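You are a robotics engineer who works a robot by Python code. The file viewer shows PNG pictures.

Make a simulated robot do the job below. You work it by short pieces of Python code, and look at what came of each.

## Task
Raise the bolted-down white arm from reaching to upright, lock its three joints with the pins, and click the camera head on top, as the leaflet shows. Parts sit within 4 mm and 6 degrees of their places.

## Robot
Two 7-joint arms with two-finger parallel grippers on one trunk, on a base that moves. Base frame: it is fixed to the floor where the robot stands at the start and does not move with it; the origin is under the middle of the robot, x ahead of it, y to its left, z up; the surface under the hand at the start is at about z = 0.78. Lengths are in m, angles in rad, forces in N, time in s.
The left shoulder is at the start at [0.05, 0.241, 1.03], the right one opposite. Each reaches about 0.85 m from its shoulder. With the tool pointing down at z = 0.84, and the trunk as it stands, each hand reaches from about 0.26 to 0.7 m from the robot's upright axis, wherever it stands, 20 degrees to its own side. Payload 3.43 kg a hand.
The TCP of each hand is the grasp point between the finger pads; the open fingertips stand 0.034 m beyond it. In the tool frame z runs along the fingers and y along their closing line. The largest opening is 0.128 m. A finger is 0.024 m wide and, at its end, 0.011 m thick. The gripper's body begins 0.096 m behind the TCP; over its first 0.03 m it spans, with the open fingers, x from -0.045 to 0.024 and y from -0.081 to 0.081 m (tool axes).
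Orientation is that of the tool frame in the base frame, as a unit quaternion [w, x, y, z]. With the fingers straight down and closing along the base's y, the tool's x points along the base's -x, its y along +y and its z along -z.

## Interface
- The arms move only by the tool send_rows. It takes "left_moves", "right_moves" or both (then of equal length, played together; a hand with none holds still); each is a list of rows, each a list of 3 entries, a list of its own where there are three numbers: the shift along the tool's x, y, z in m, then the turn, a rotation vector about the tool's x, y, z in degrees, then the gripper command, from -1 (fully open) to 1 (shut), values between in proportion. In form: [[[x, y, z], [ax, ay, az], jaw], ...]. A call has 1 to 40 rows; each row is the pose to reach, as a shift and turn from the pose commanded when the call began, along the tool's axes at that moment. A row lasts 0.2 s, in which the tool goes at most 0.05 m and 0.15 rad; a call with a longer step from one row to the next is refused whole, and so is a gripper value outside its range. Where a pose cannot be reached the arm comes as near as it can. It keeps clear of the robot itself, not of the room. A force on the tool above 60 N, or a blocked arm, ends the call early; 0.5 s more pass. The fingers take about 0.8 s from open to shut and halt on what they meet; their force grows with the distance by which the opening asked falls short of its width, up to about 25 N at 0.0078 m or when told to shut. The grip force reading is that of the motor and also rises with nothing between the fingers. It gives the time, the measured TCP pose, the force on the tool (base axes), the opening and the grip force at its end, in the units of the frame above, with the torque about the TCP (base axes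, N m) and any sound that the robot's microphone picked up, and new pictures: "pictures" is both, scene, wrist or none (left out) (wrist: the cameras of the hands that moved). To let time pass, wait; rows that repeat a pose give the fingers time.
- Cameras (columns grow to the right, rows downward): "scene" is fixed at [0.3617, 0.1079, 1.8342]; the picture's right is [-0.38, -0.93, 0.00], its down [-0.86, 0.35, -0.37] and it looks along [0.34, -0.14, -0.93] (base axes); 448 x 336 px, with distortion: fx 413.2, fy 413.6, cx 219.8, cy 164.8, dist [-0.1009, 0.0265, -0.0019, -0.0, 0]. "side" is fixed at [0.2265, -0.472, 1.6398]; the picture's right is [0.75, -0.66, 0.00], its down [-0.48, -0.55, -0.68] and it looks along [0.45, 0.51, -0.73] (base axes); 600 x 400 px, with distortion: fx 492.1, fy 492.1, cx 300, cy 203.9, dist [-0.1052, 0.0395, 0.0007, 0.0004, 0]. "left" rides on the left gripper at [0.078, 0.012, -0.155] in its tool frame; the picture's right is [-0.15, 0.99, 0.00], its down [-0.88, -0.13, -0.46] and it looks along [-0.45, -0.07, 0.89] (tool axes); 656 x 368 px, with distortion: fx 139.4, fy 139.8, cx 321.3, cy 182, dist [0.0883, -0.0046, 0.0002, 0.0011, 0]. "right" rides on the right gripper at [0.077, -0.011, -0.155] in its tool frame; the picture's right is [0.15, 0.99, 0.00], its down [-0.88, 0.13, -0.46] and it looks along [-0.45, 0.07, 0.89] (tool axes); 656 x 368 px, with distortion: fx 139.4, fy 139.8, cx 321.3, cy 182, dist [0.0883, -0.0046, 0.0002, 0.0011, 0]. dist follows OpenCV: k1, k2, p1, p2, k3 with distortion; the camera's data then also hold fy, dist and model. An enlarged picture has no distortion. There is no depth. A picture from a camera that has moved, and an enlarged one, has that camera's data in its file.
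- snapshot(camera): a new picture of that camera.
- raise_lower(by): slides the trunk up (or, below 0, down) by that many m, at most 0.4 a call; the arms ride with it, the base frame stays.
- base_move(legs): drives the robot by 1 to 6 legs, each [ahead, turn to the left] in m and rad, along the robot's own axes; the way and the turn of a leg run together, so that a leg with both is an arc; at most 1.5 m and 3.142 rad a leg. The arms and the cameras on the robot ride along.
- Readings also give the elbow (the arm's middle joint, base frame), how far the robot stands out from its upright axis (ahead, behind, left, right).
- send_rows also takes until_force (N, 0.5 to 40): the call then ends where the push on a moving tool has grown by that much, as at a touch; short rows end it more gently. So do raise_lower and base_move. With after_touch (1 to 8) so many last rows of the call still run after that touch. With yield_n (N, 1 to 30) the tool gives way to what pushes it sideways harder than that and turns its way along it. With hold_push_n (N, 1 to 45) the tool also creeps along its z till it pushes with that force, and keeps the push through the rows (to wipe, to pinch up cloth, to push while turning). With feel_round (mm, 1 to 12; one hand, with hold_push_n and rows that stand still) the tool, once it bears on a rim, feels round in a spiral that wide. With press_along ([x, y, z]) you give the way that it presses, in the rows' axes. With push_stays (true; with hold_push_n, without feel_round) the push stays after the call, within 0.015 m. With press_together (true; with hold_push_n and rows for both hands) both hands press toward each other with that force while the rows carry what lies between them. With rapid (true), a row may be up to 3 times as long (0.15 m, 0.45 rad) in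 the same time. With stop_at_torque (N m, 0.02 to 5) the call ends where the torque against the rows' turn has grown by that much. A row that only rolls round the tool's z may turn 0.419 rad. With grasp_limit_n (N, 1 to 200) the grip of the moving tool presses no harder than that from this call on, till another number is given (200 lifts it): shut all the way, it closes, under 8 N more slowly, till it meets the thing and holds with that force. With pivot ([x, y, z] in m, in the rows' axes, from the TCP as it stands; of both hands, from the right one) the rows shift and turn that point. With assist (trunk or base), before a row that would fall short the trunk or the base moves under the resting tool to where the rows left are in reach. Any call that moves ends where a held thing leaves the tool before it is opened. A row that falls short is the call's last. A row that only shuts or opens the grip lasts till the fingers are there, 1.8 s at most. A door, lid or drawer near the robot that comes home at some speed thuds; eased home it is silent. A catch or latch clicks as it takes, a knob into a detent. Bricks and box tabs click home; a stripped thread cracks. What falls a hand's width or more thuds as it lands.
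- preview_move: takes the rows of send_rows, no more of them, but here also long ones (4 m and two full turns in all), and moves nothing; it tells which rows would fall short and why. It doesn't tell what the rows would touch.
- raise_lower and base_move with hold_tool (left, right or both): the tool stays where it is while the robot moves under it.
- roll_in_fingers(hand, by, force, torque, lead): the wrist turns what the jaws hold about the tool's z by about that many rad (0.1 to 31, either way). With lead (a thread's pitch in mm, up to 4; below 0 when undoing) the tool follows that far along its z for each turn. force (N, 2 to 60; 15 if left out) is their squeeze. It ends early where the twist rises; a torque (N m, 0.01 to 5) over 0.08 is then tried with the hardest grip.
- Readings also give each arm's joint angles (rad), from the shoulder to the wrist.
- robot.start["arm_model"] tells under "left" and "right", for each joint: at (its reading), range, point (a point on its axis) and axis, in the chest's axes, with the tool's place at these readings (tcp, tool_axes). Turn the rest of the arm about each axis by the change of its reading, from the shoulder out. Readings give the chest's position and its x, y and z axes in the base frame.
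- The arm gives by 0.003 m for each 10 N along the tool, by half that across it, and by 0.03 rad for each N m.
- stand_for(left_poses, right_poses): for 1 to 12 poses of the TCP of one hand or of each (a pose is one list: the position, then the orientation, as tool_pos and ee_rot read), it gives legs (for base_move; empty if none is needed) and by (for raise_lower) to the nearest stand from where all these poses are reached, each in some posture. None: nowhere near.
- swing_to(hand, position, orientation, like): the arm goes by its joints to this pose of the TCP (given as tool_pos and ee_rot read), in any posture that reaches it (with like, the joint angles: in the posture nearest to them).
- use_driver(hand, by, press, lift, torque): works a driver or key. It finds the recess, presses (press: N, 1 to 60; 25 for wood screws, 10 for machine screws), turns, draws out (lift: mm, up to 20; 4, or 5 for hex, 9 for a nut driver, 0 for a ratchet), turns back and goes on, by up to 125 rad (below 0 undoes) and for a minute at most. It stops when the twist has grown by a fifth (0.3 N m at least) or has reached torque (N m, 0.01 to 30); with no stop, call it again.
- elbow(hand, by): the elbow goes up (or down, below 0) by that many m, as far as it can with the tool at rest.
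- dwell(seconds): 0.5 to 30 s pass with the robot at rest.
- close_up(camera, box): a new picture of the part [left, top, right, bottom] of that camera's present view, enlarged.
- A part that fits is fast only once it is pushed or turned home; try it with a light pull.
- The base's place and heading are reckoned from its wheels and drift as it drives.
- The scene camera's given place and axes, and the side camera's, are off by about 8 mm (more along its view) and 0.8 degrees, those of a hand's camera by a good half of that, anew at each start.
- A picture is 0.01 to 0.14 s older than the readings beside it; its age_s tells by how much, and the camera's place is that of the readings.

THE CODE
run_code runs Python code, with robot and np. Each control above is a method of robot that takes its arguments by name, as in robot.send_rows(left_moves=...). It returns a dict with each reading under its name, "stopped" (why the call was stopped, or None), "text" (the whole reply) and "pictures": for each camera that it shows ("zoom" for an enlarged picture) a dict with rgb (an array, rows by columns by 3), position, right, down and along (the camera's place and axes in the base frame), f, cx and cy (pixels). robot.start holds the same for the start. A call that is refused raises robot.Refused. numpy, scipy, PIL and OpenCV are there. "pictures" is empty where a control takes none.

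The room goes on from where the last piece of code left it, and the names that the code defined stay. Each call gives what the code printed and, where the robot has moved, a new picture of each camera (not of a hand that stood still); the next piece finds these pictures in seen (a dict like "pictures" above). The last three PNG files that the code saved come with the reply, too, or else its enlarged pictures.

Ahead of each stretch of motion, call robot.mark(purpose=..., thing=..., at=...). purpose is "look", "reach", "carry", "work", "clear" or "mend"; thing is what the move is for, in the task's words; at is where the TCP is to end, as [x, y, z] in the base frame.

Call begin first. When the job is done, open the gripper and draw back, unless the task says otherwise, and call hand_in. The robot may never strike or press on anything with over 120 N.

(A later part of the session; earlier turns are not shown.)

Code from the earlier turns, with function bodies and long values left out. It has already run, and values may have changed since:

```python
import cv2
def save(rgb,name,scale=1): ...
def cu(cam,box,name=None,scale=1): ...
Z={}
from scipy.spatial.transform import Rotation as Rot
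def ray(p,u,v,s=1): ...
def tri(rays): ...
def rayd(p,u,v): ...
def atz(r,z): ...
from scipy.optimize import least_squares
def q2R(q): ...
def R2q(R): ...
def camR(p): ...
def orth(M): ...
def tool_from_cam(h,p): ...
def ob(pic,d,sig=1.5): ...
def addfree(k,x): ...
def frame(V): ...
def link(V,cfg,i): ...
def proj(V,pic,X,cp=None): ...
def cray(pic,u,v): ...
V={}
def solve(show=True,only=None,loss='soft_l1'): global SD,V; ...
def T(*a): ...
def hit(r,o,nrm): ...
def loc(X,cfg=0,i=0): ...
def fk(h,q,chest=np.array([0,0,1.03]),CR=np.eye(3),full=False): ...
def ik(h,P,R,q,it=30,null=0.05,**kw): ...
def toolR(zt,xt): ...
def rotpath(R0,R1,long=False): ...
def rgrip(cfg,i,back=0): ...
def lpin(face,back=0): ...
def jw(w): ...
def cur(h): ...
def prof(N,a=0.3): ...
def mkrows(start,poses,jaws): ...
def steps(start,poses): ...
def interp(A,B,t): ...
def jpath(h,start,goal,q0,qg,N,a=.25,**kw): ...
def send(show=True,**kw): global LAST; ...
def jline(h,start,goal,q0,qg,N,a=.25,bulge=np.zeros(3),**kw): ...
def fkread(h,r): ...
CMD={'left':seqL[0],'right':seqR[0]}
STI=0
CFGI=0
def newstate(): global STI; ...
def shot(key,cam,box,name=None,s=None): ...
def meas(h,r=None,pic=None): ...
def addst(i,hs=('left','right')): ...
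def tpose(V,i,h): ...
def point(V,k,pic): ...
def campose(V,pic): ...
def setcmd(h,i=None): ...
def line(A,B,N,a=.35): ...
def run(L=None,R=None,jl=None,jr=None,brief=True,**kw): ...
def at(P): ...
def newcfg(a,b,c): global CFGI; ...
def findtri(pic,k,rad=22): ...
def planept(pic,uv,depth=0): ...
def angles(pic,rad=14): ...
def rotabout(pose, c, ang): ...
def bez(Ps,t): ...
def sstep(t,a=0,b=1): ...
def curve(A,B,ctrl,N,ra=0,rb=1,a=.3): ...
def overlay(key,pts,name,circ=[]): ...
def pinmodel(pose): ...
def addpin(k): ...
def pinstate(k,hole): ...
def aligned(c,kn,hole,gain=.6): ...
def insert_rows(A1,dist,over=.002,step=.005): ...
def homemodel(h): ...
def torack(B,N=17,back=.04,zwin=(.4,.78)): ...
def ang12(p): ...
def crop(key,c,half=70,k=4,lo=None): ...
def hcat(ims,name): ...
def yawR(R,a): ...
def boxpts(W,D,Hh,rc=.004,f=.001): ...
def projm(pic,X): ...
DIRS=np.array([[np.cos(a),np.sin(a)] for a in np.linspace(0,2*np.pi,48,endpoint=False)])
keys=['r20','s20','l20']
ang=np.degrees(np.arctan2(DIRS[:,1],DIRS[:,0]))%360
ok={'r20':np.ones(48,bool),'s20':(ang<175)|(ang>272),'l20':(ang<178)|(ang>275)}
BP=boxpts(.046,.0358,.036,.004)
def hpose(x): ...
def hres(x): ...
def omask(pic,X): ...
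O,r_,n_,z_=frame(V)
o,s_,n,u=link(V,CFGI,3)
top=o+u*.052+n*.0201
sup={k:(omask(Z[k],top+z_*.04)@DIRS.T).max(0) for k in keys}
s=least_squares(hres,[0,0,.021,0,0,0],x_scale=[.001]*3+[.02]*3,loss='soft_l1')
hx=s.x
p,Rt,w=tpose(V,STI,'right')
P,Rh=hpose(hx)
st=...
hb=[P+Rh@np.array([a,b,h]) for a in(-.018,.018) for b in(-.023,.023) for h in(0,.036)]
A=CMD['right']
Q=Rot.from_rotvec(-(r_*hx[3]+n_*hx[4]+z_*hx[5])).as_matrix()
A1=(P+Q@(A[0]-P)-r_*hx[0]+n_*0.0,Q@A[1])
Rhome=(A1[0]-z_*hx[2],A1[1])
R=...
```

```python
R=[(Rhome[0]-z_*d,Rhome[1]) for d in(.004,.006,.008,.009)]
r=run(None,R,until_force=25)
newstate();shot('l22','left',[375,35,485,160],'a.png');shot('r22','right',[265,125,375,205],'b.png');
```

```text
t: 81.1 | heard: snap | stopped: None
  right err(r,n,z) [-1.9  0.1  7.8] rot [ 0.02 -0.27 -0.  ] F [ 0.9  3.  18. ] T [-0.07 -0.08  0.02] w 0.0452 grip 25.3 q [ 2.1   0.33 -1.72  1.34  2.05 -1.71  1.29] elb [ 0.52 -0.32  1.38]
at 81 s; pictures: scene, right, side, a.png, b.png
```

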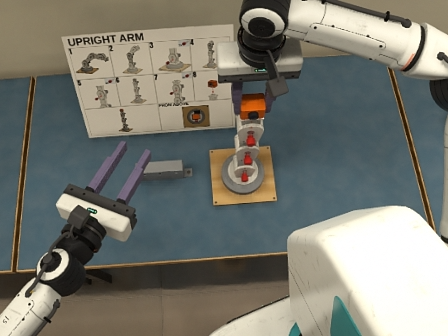

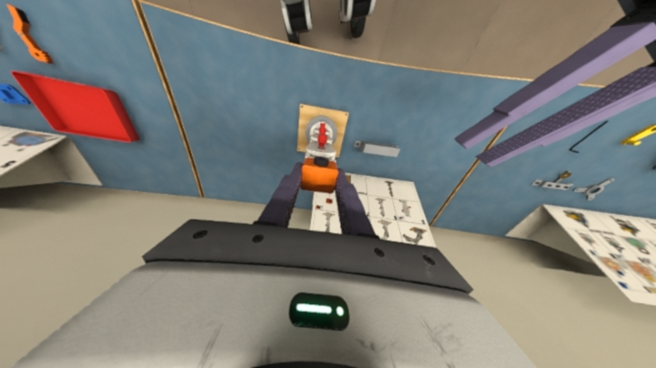

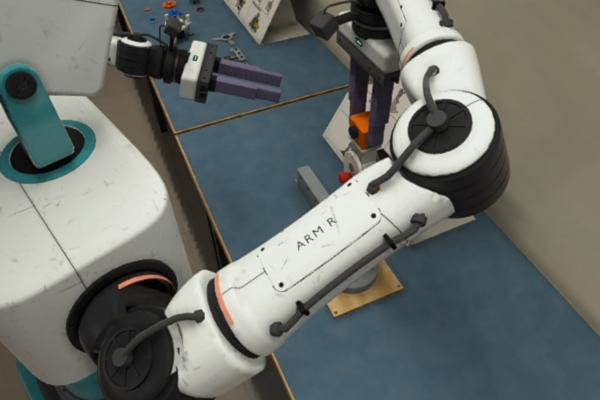

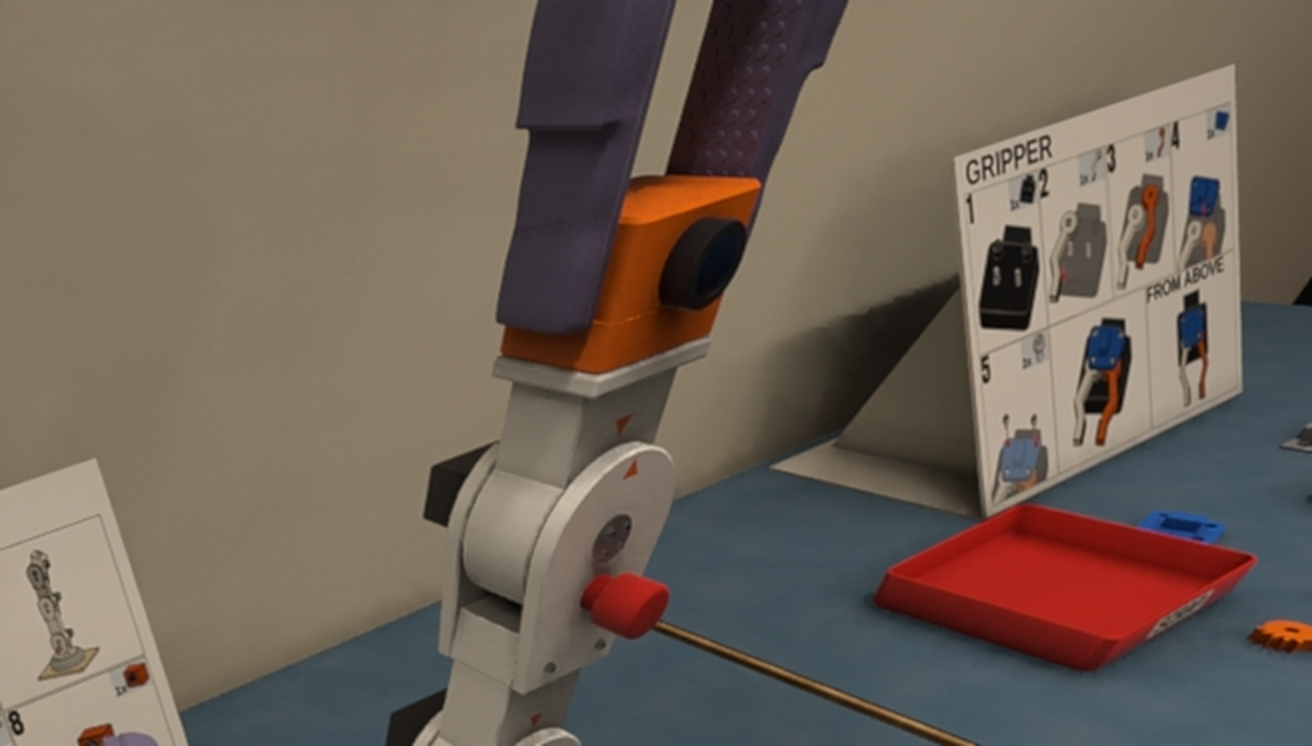

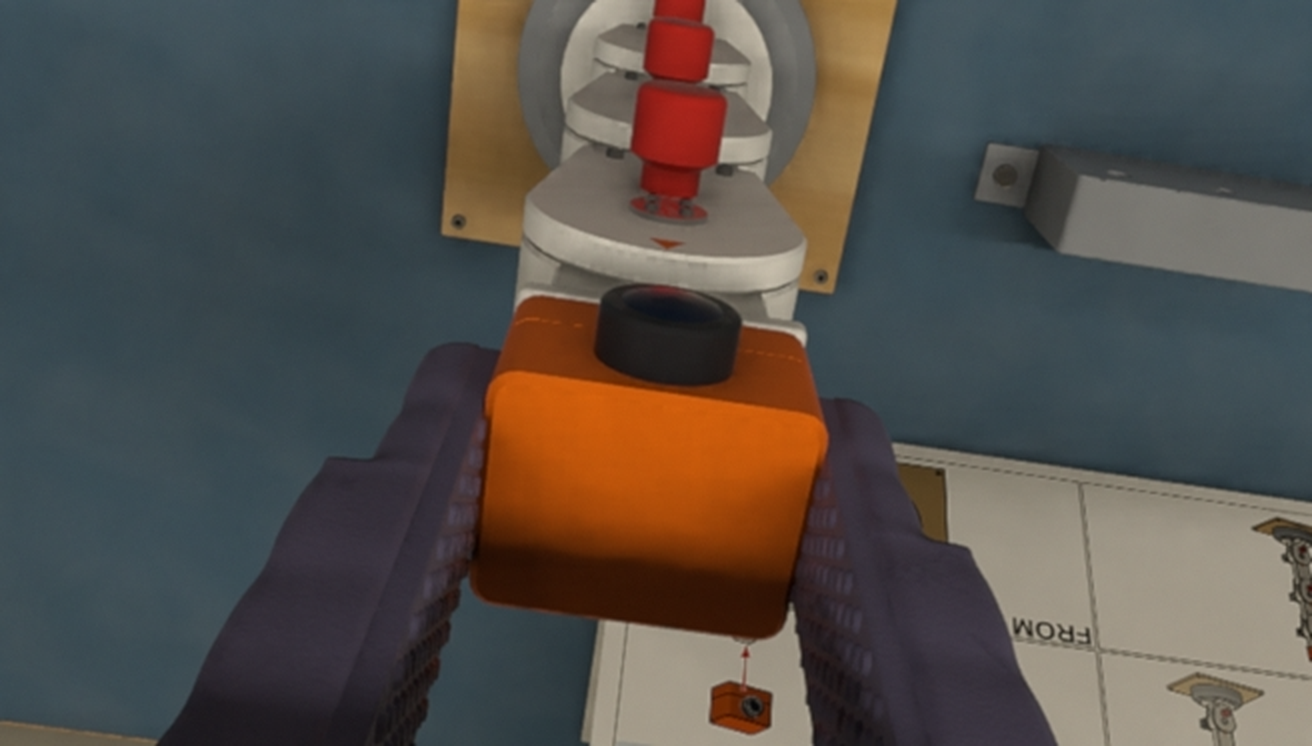

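```python
robot.mark(purpose='work',thing='camera head: check it with a light pull',at=at(Rhome[0]))
R=[(Rhome[0]+z_*d,Rhome[1]) for d in(-.005,-.001,.0018)]
r=run(None,R)
newstate();shot('l23','left',[375,35,485,160],'a.png');shot('s23','scene',[205,88,295,190],'b.png');p=angles('s23',9)
```

```text
t: 81.9 | stopped: None
  right err(r,n,z) [-2.3  0.4 -3. ] rot [0.2  0.16 0.11] F [-0.1 -0.1 -5.2] T [ 0.01  0.04 -0.06] w 0.0452 grip 25.6 q [ 2.1   0.32 -1.72  1.33  2.05 -1.72  1.29] elb [ 0.51 -0.32  1.38]
   tri1 [518.9 655.7] [ 0.1  20.92]
   tri2 [543.7 497.6] [  0.41 141.29]
   tri3 [569.5 324.2] [  0.32 246.46]
   tri3b [568.8 276. ] [  0.02 258.65]
at 82 s; pictures: scene, side, a.png, b.png
```

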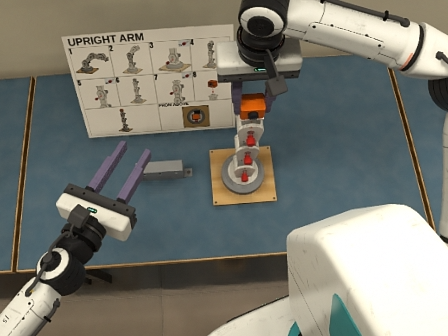

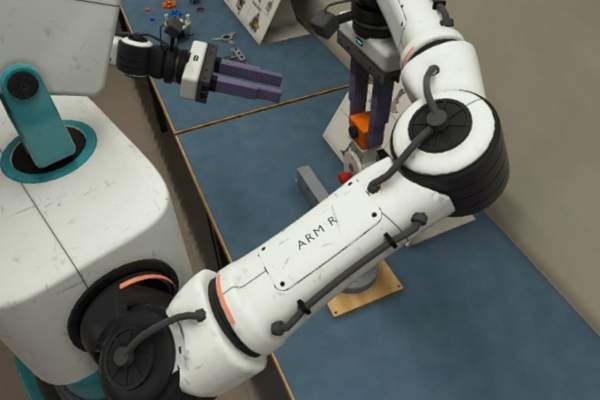

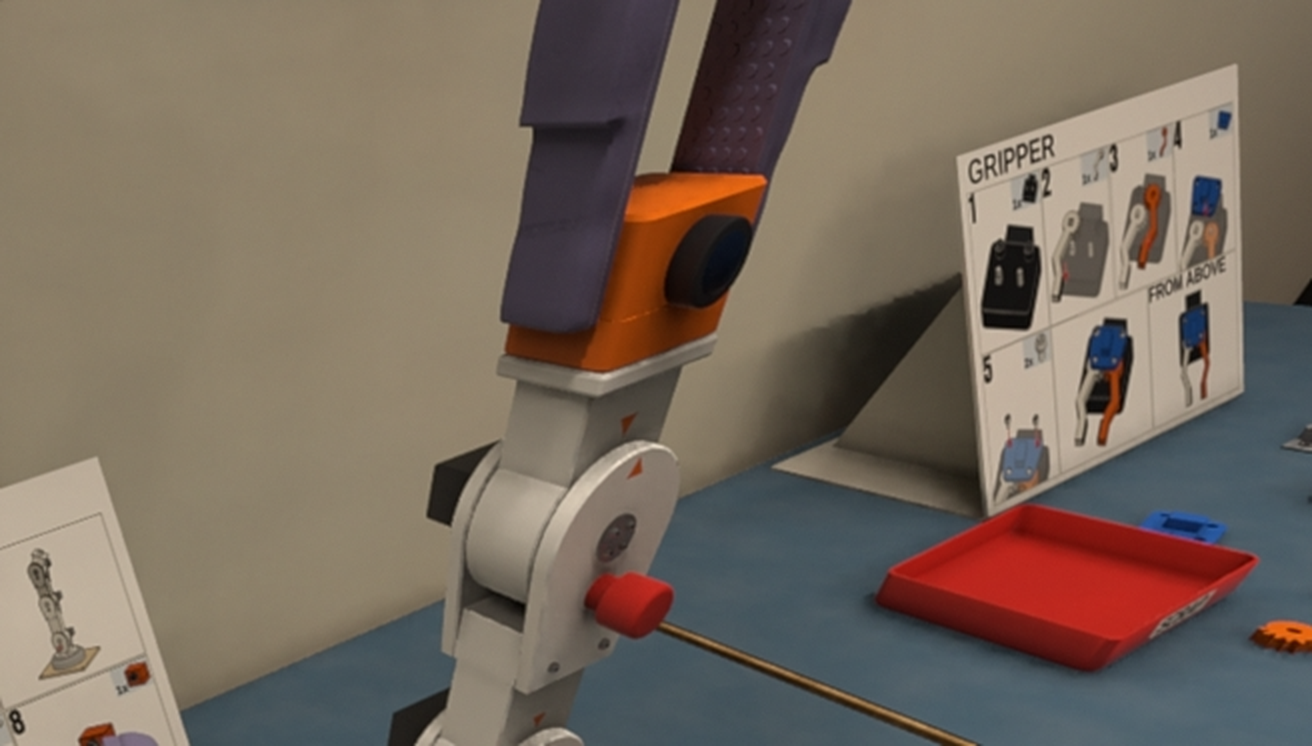

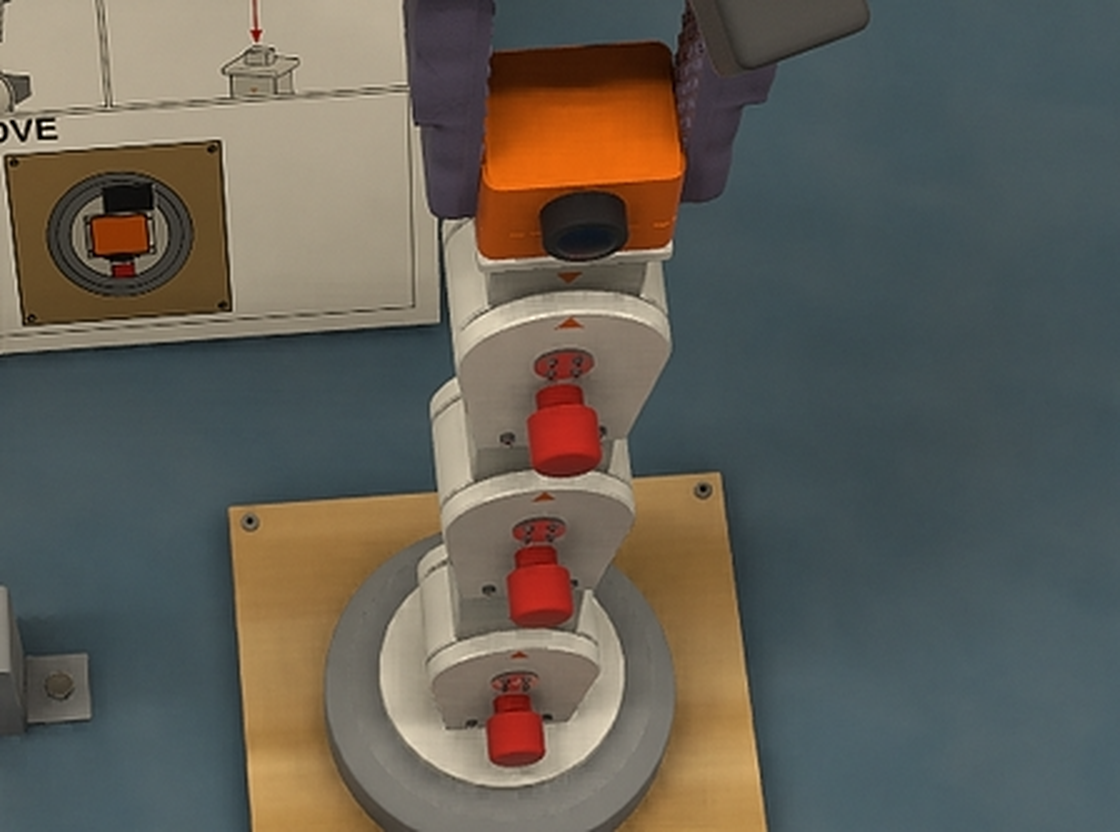

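```python
A=(Rhome[0]-z_*.0004,Rhome[1]);B=(A[0]+z_*.06+r_*.19-n_*.08,A[1])
R=curve(A,B,[A[0]+z_*.07,A[0]+z_*.075,A[0]+z_*.07+r_*.06-n_*.03],13)
for p in R[:7]: print((loc(p[0])-loc(A[0])).round(0))
pv=robot.preview_move(right_moves=mkrows(CMD['right'],[A]+R,jw(.09)))['text'];print(pv,steps(A,R))
if pv.startswith('every'):
    robot.mark(purpose='clear',thing='camera head',at=at(B[0]))
    r=run(None,[A,A]+R,None,[1]+[jw(.09)]*14)
    newstate();newcfg(0,0,0)
    shot('s24','scene',[205,88,295,190]);angles('s24',9);shot('d24','side',[285,105,425,300]);angles('d24',9)
    hs=[point(V,f'hole{i}',{'cfg':CFGI}) for i in(1,2,3)];cm=sum([homemodel(h) for h in hs],[])
    o,s_,n,u=link(V,CFGI,3);top=o+u*.052+n*.0201
    hb=[top+n_*a+r_*b+z_*h for a in(-.018,.018) for b in(-.023,.023) for h in(0,.036)]
    overlay('s24',hb,'a.png',cm);overlay('d24',hb,'b.png',cm)
    shot('l24','left',[350,55,470,230],'c.png')
    keys=['s24','d24'];sup={k:(omask(Z[k],top+z_*.02)@DIRS.T).max(0) for k in keys};ok={k:np.ones(48,bool) for k in keys}
    s=least_squares(hres,[0,0,0.,0,0,0],x_scale=[.001]*3+[.02]*3,loss='soft_l1');print('head off its ideal place',s.x[:3]*1000,np.degrees(s.x[3:]),np.median(np.abs(s.fun)))
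```

```text
[ 0. -0.  6.]
[ 0. -0. 19.]
[ 1. -0. 36.]
[ 4. -2. 50.]
[10. -5. 59.]
[20. -9. 65.]
[ 35. -16.  68.]
every row is in reach (np.float64(0.03778466808338858), np.float64(0.0))
t: 85.9 | stopped: None
  right err(r,n,z) [-1.1 -1.7  1.8] rot [0.07 0.07 0.11] F [-0.5 -0.8  0.8] T [0.   0.03 0.  ] w 0.0896 grip 0.1 q [ 2.41  0.9  -1.74  1.84  2.22 -1.9   1.31] elb [ 0.4  -0.47  1.38]
   tri1 [518.5 655.7] [-0.03 20.94]
   tri2 [543.8 497.5] [  0.42 141.36]
   tri3 [569.5 324.2] [  0.3  246.45]
   tri3b [568.9 275.9] [  0.03 258.69]
   tri2 [569.5 395.2] [ -0.18 140.89]
   tri3 [586.2 216. ] [ -0.25 246.1 ]
   tri3b [603.8 188.6] [ -0.11 258.14]
head off its ideal place [-0.1484 -0.3194  0.8417] [ 0.2239 -0.6243 -0.4045] 0.7734072855243994
at 86 s; pictures: scene, right, side, a.png, b.png, c.png
```

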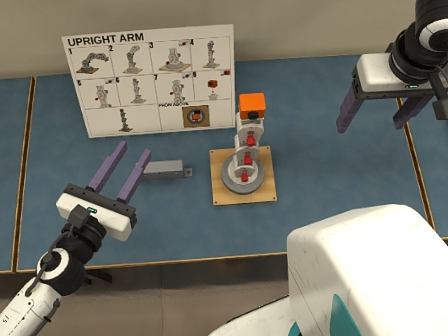

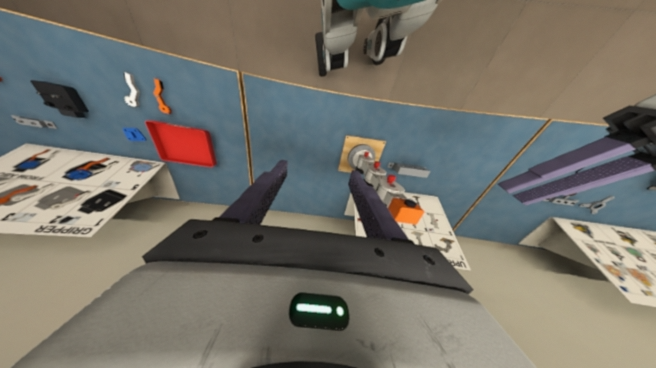

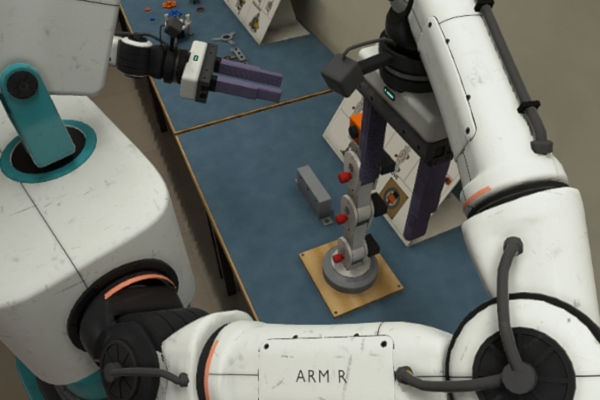

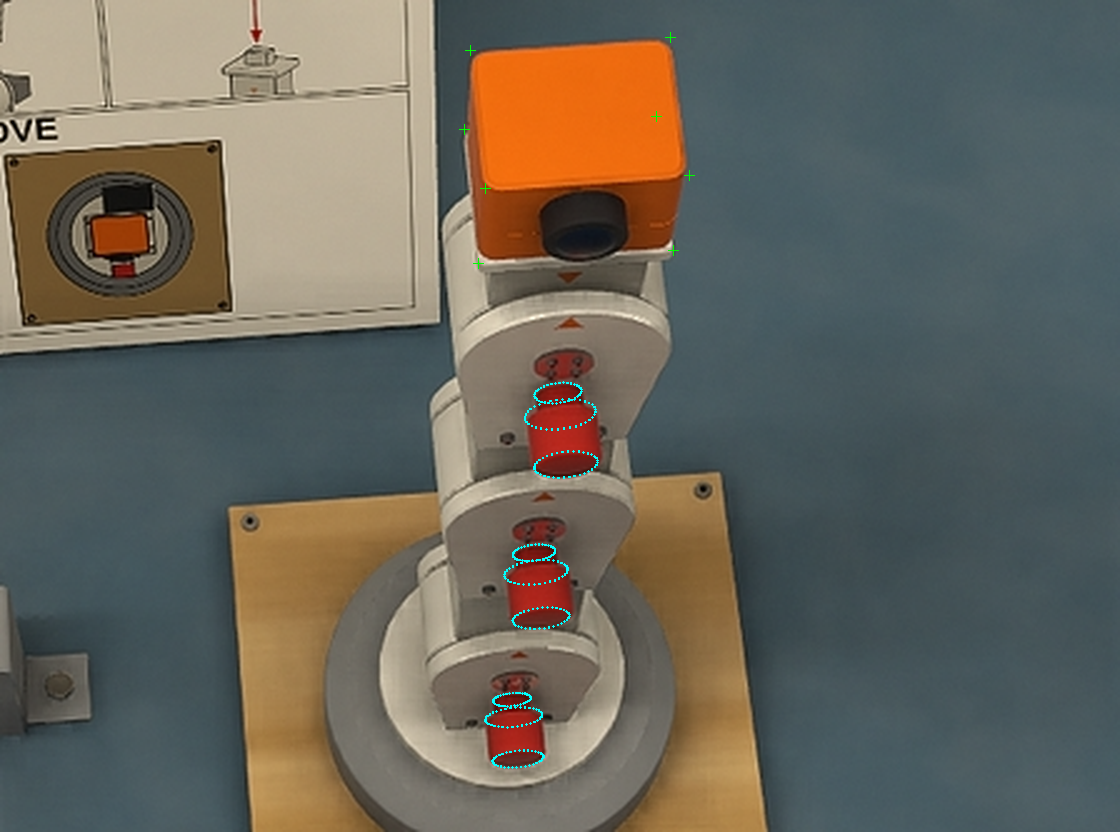

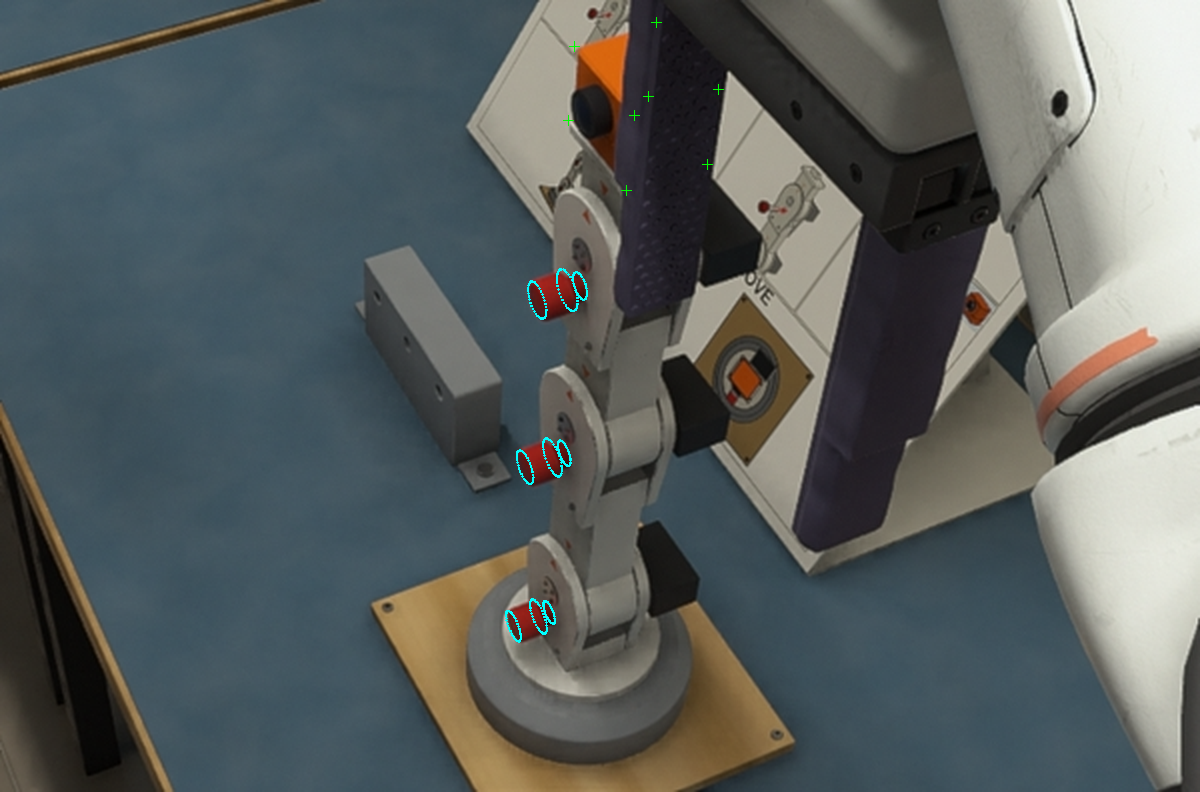

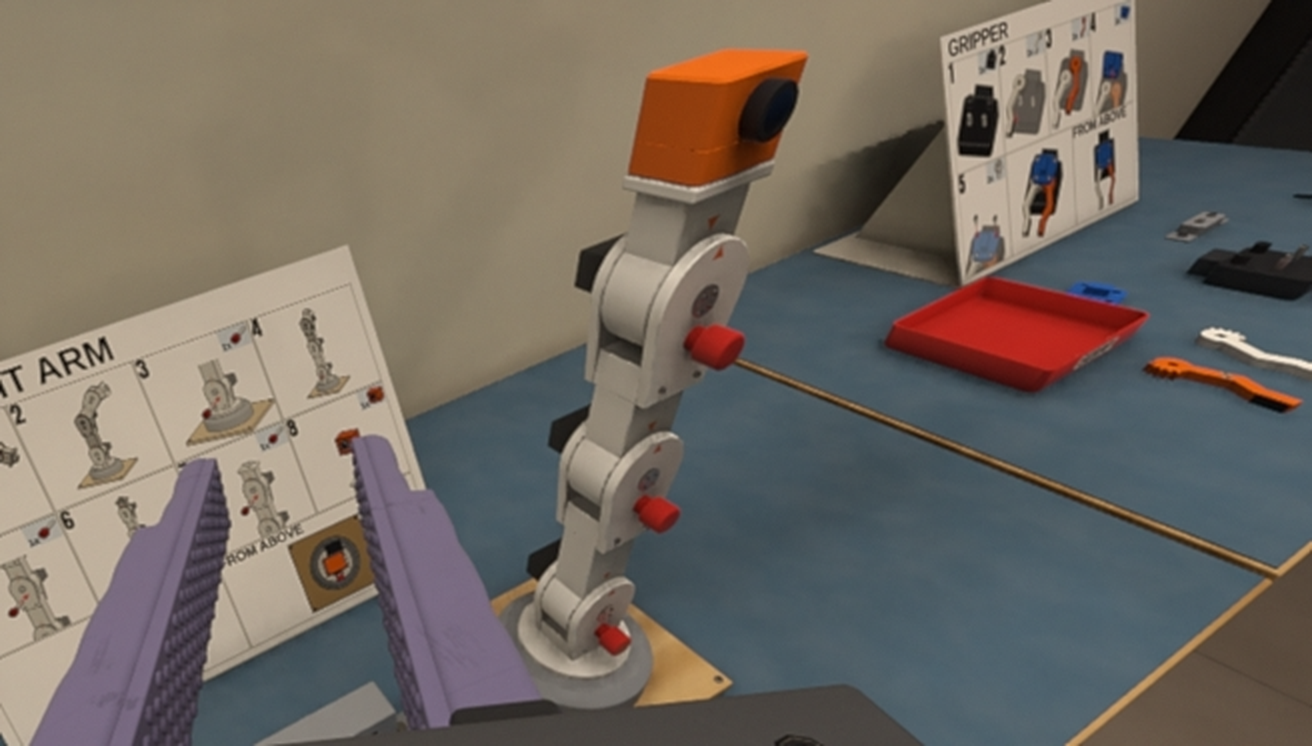

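Request:
hand_in()

```text
Handed in.
```

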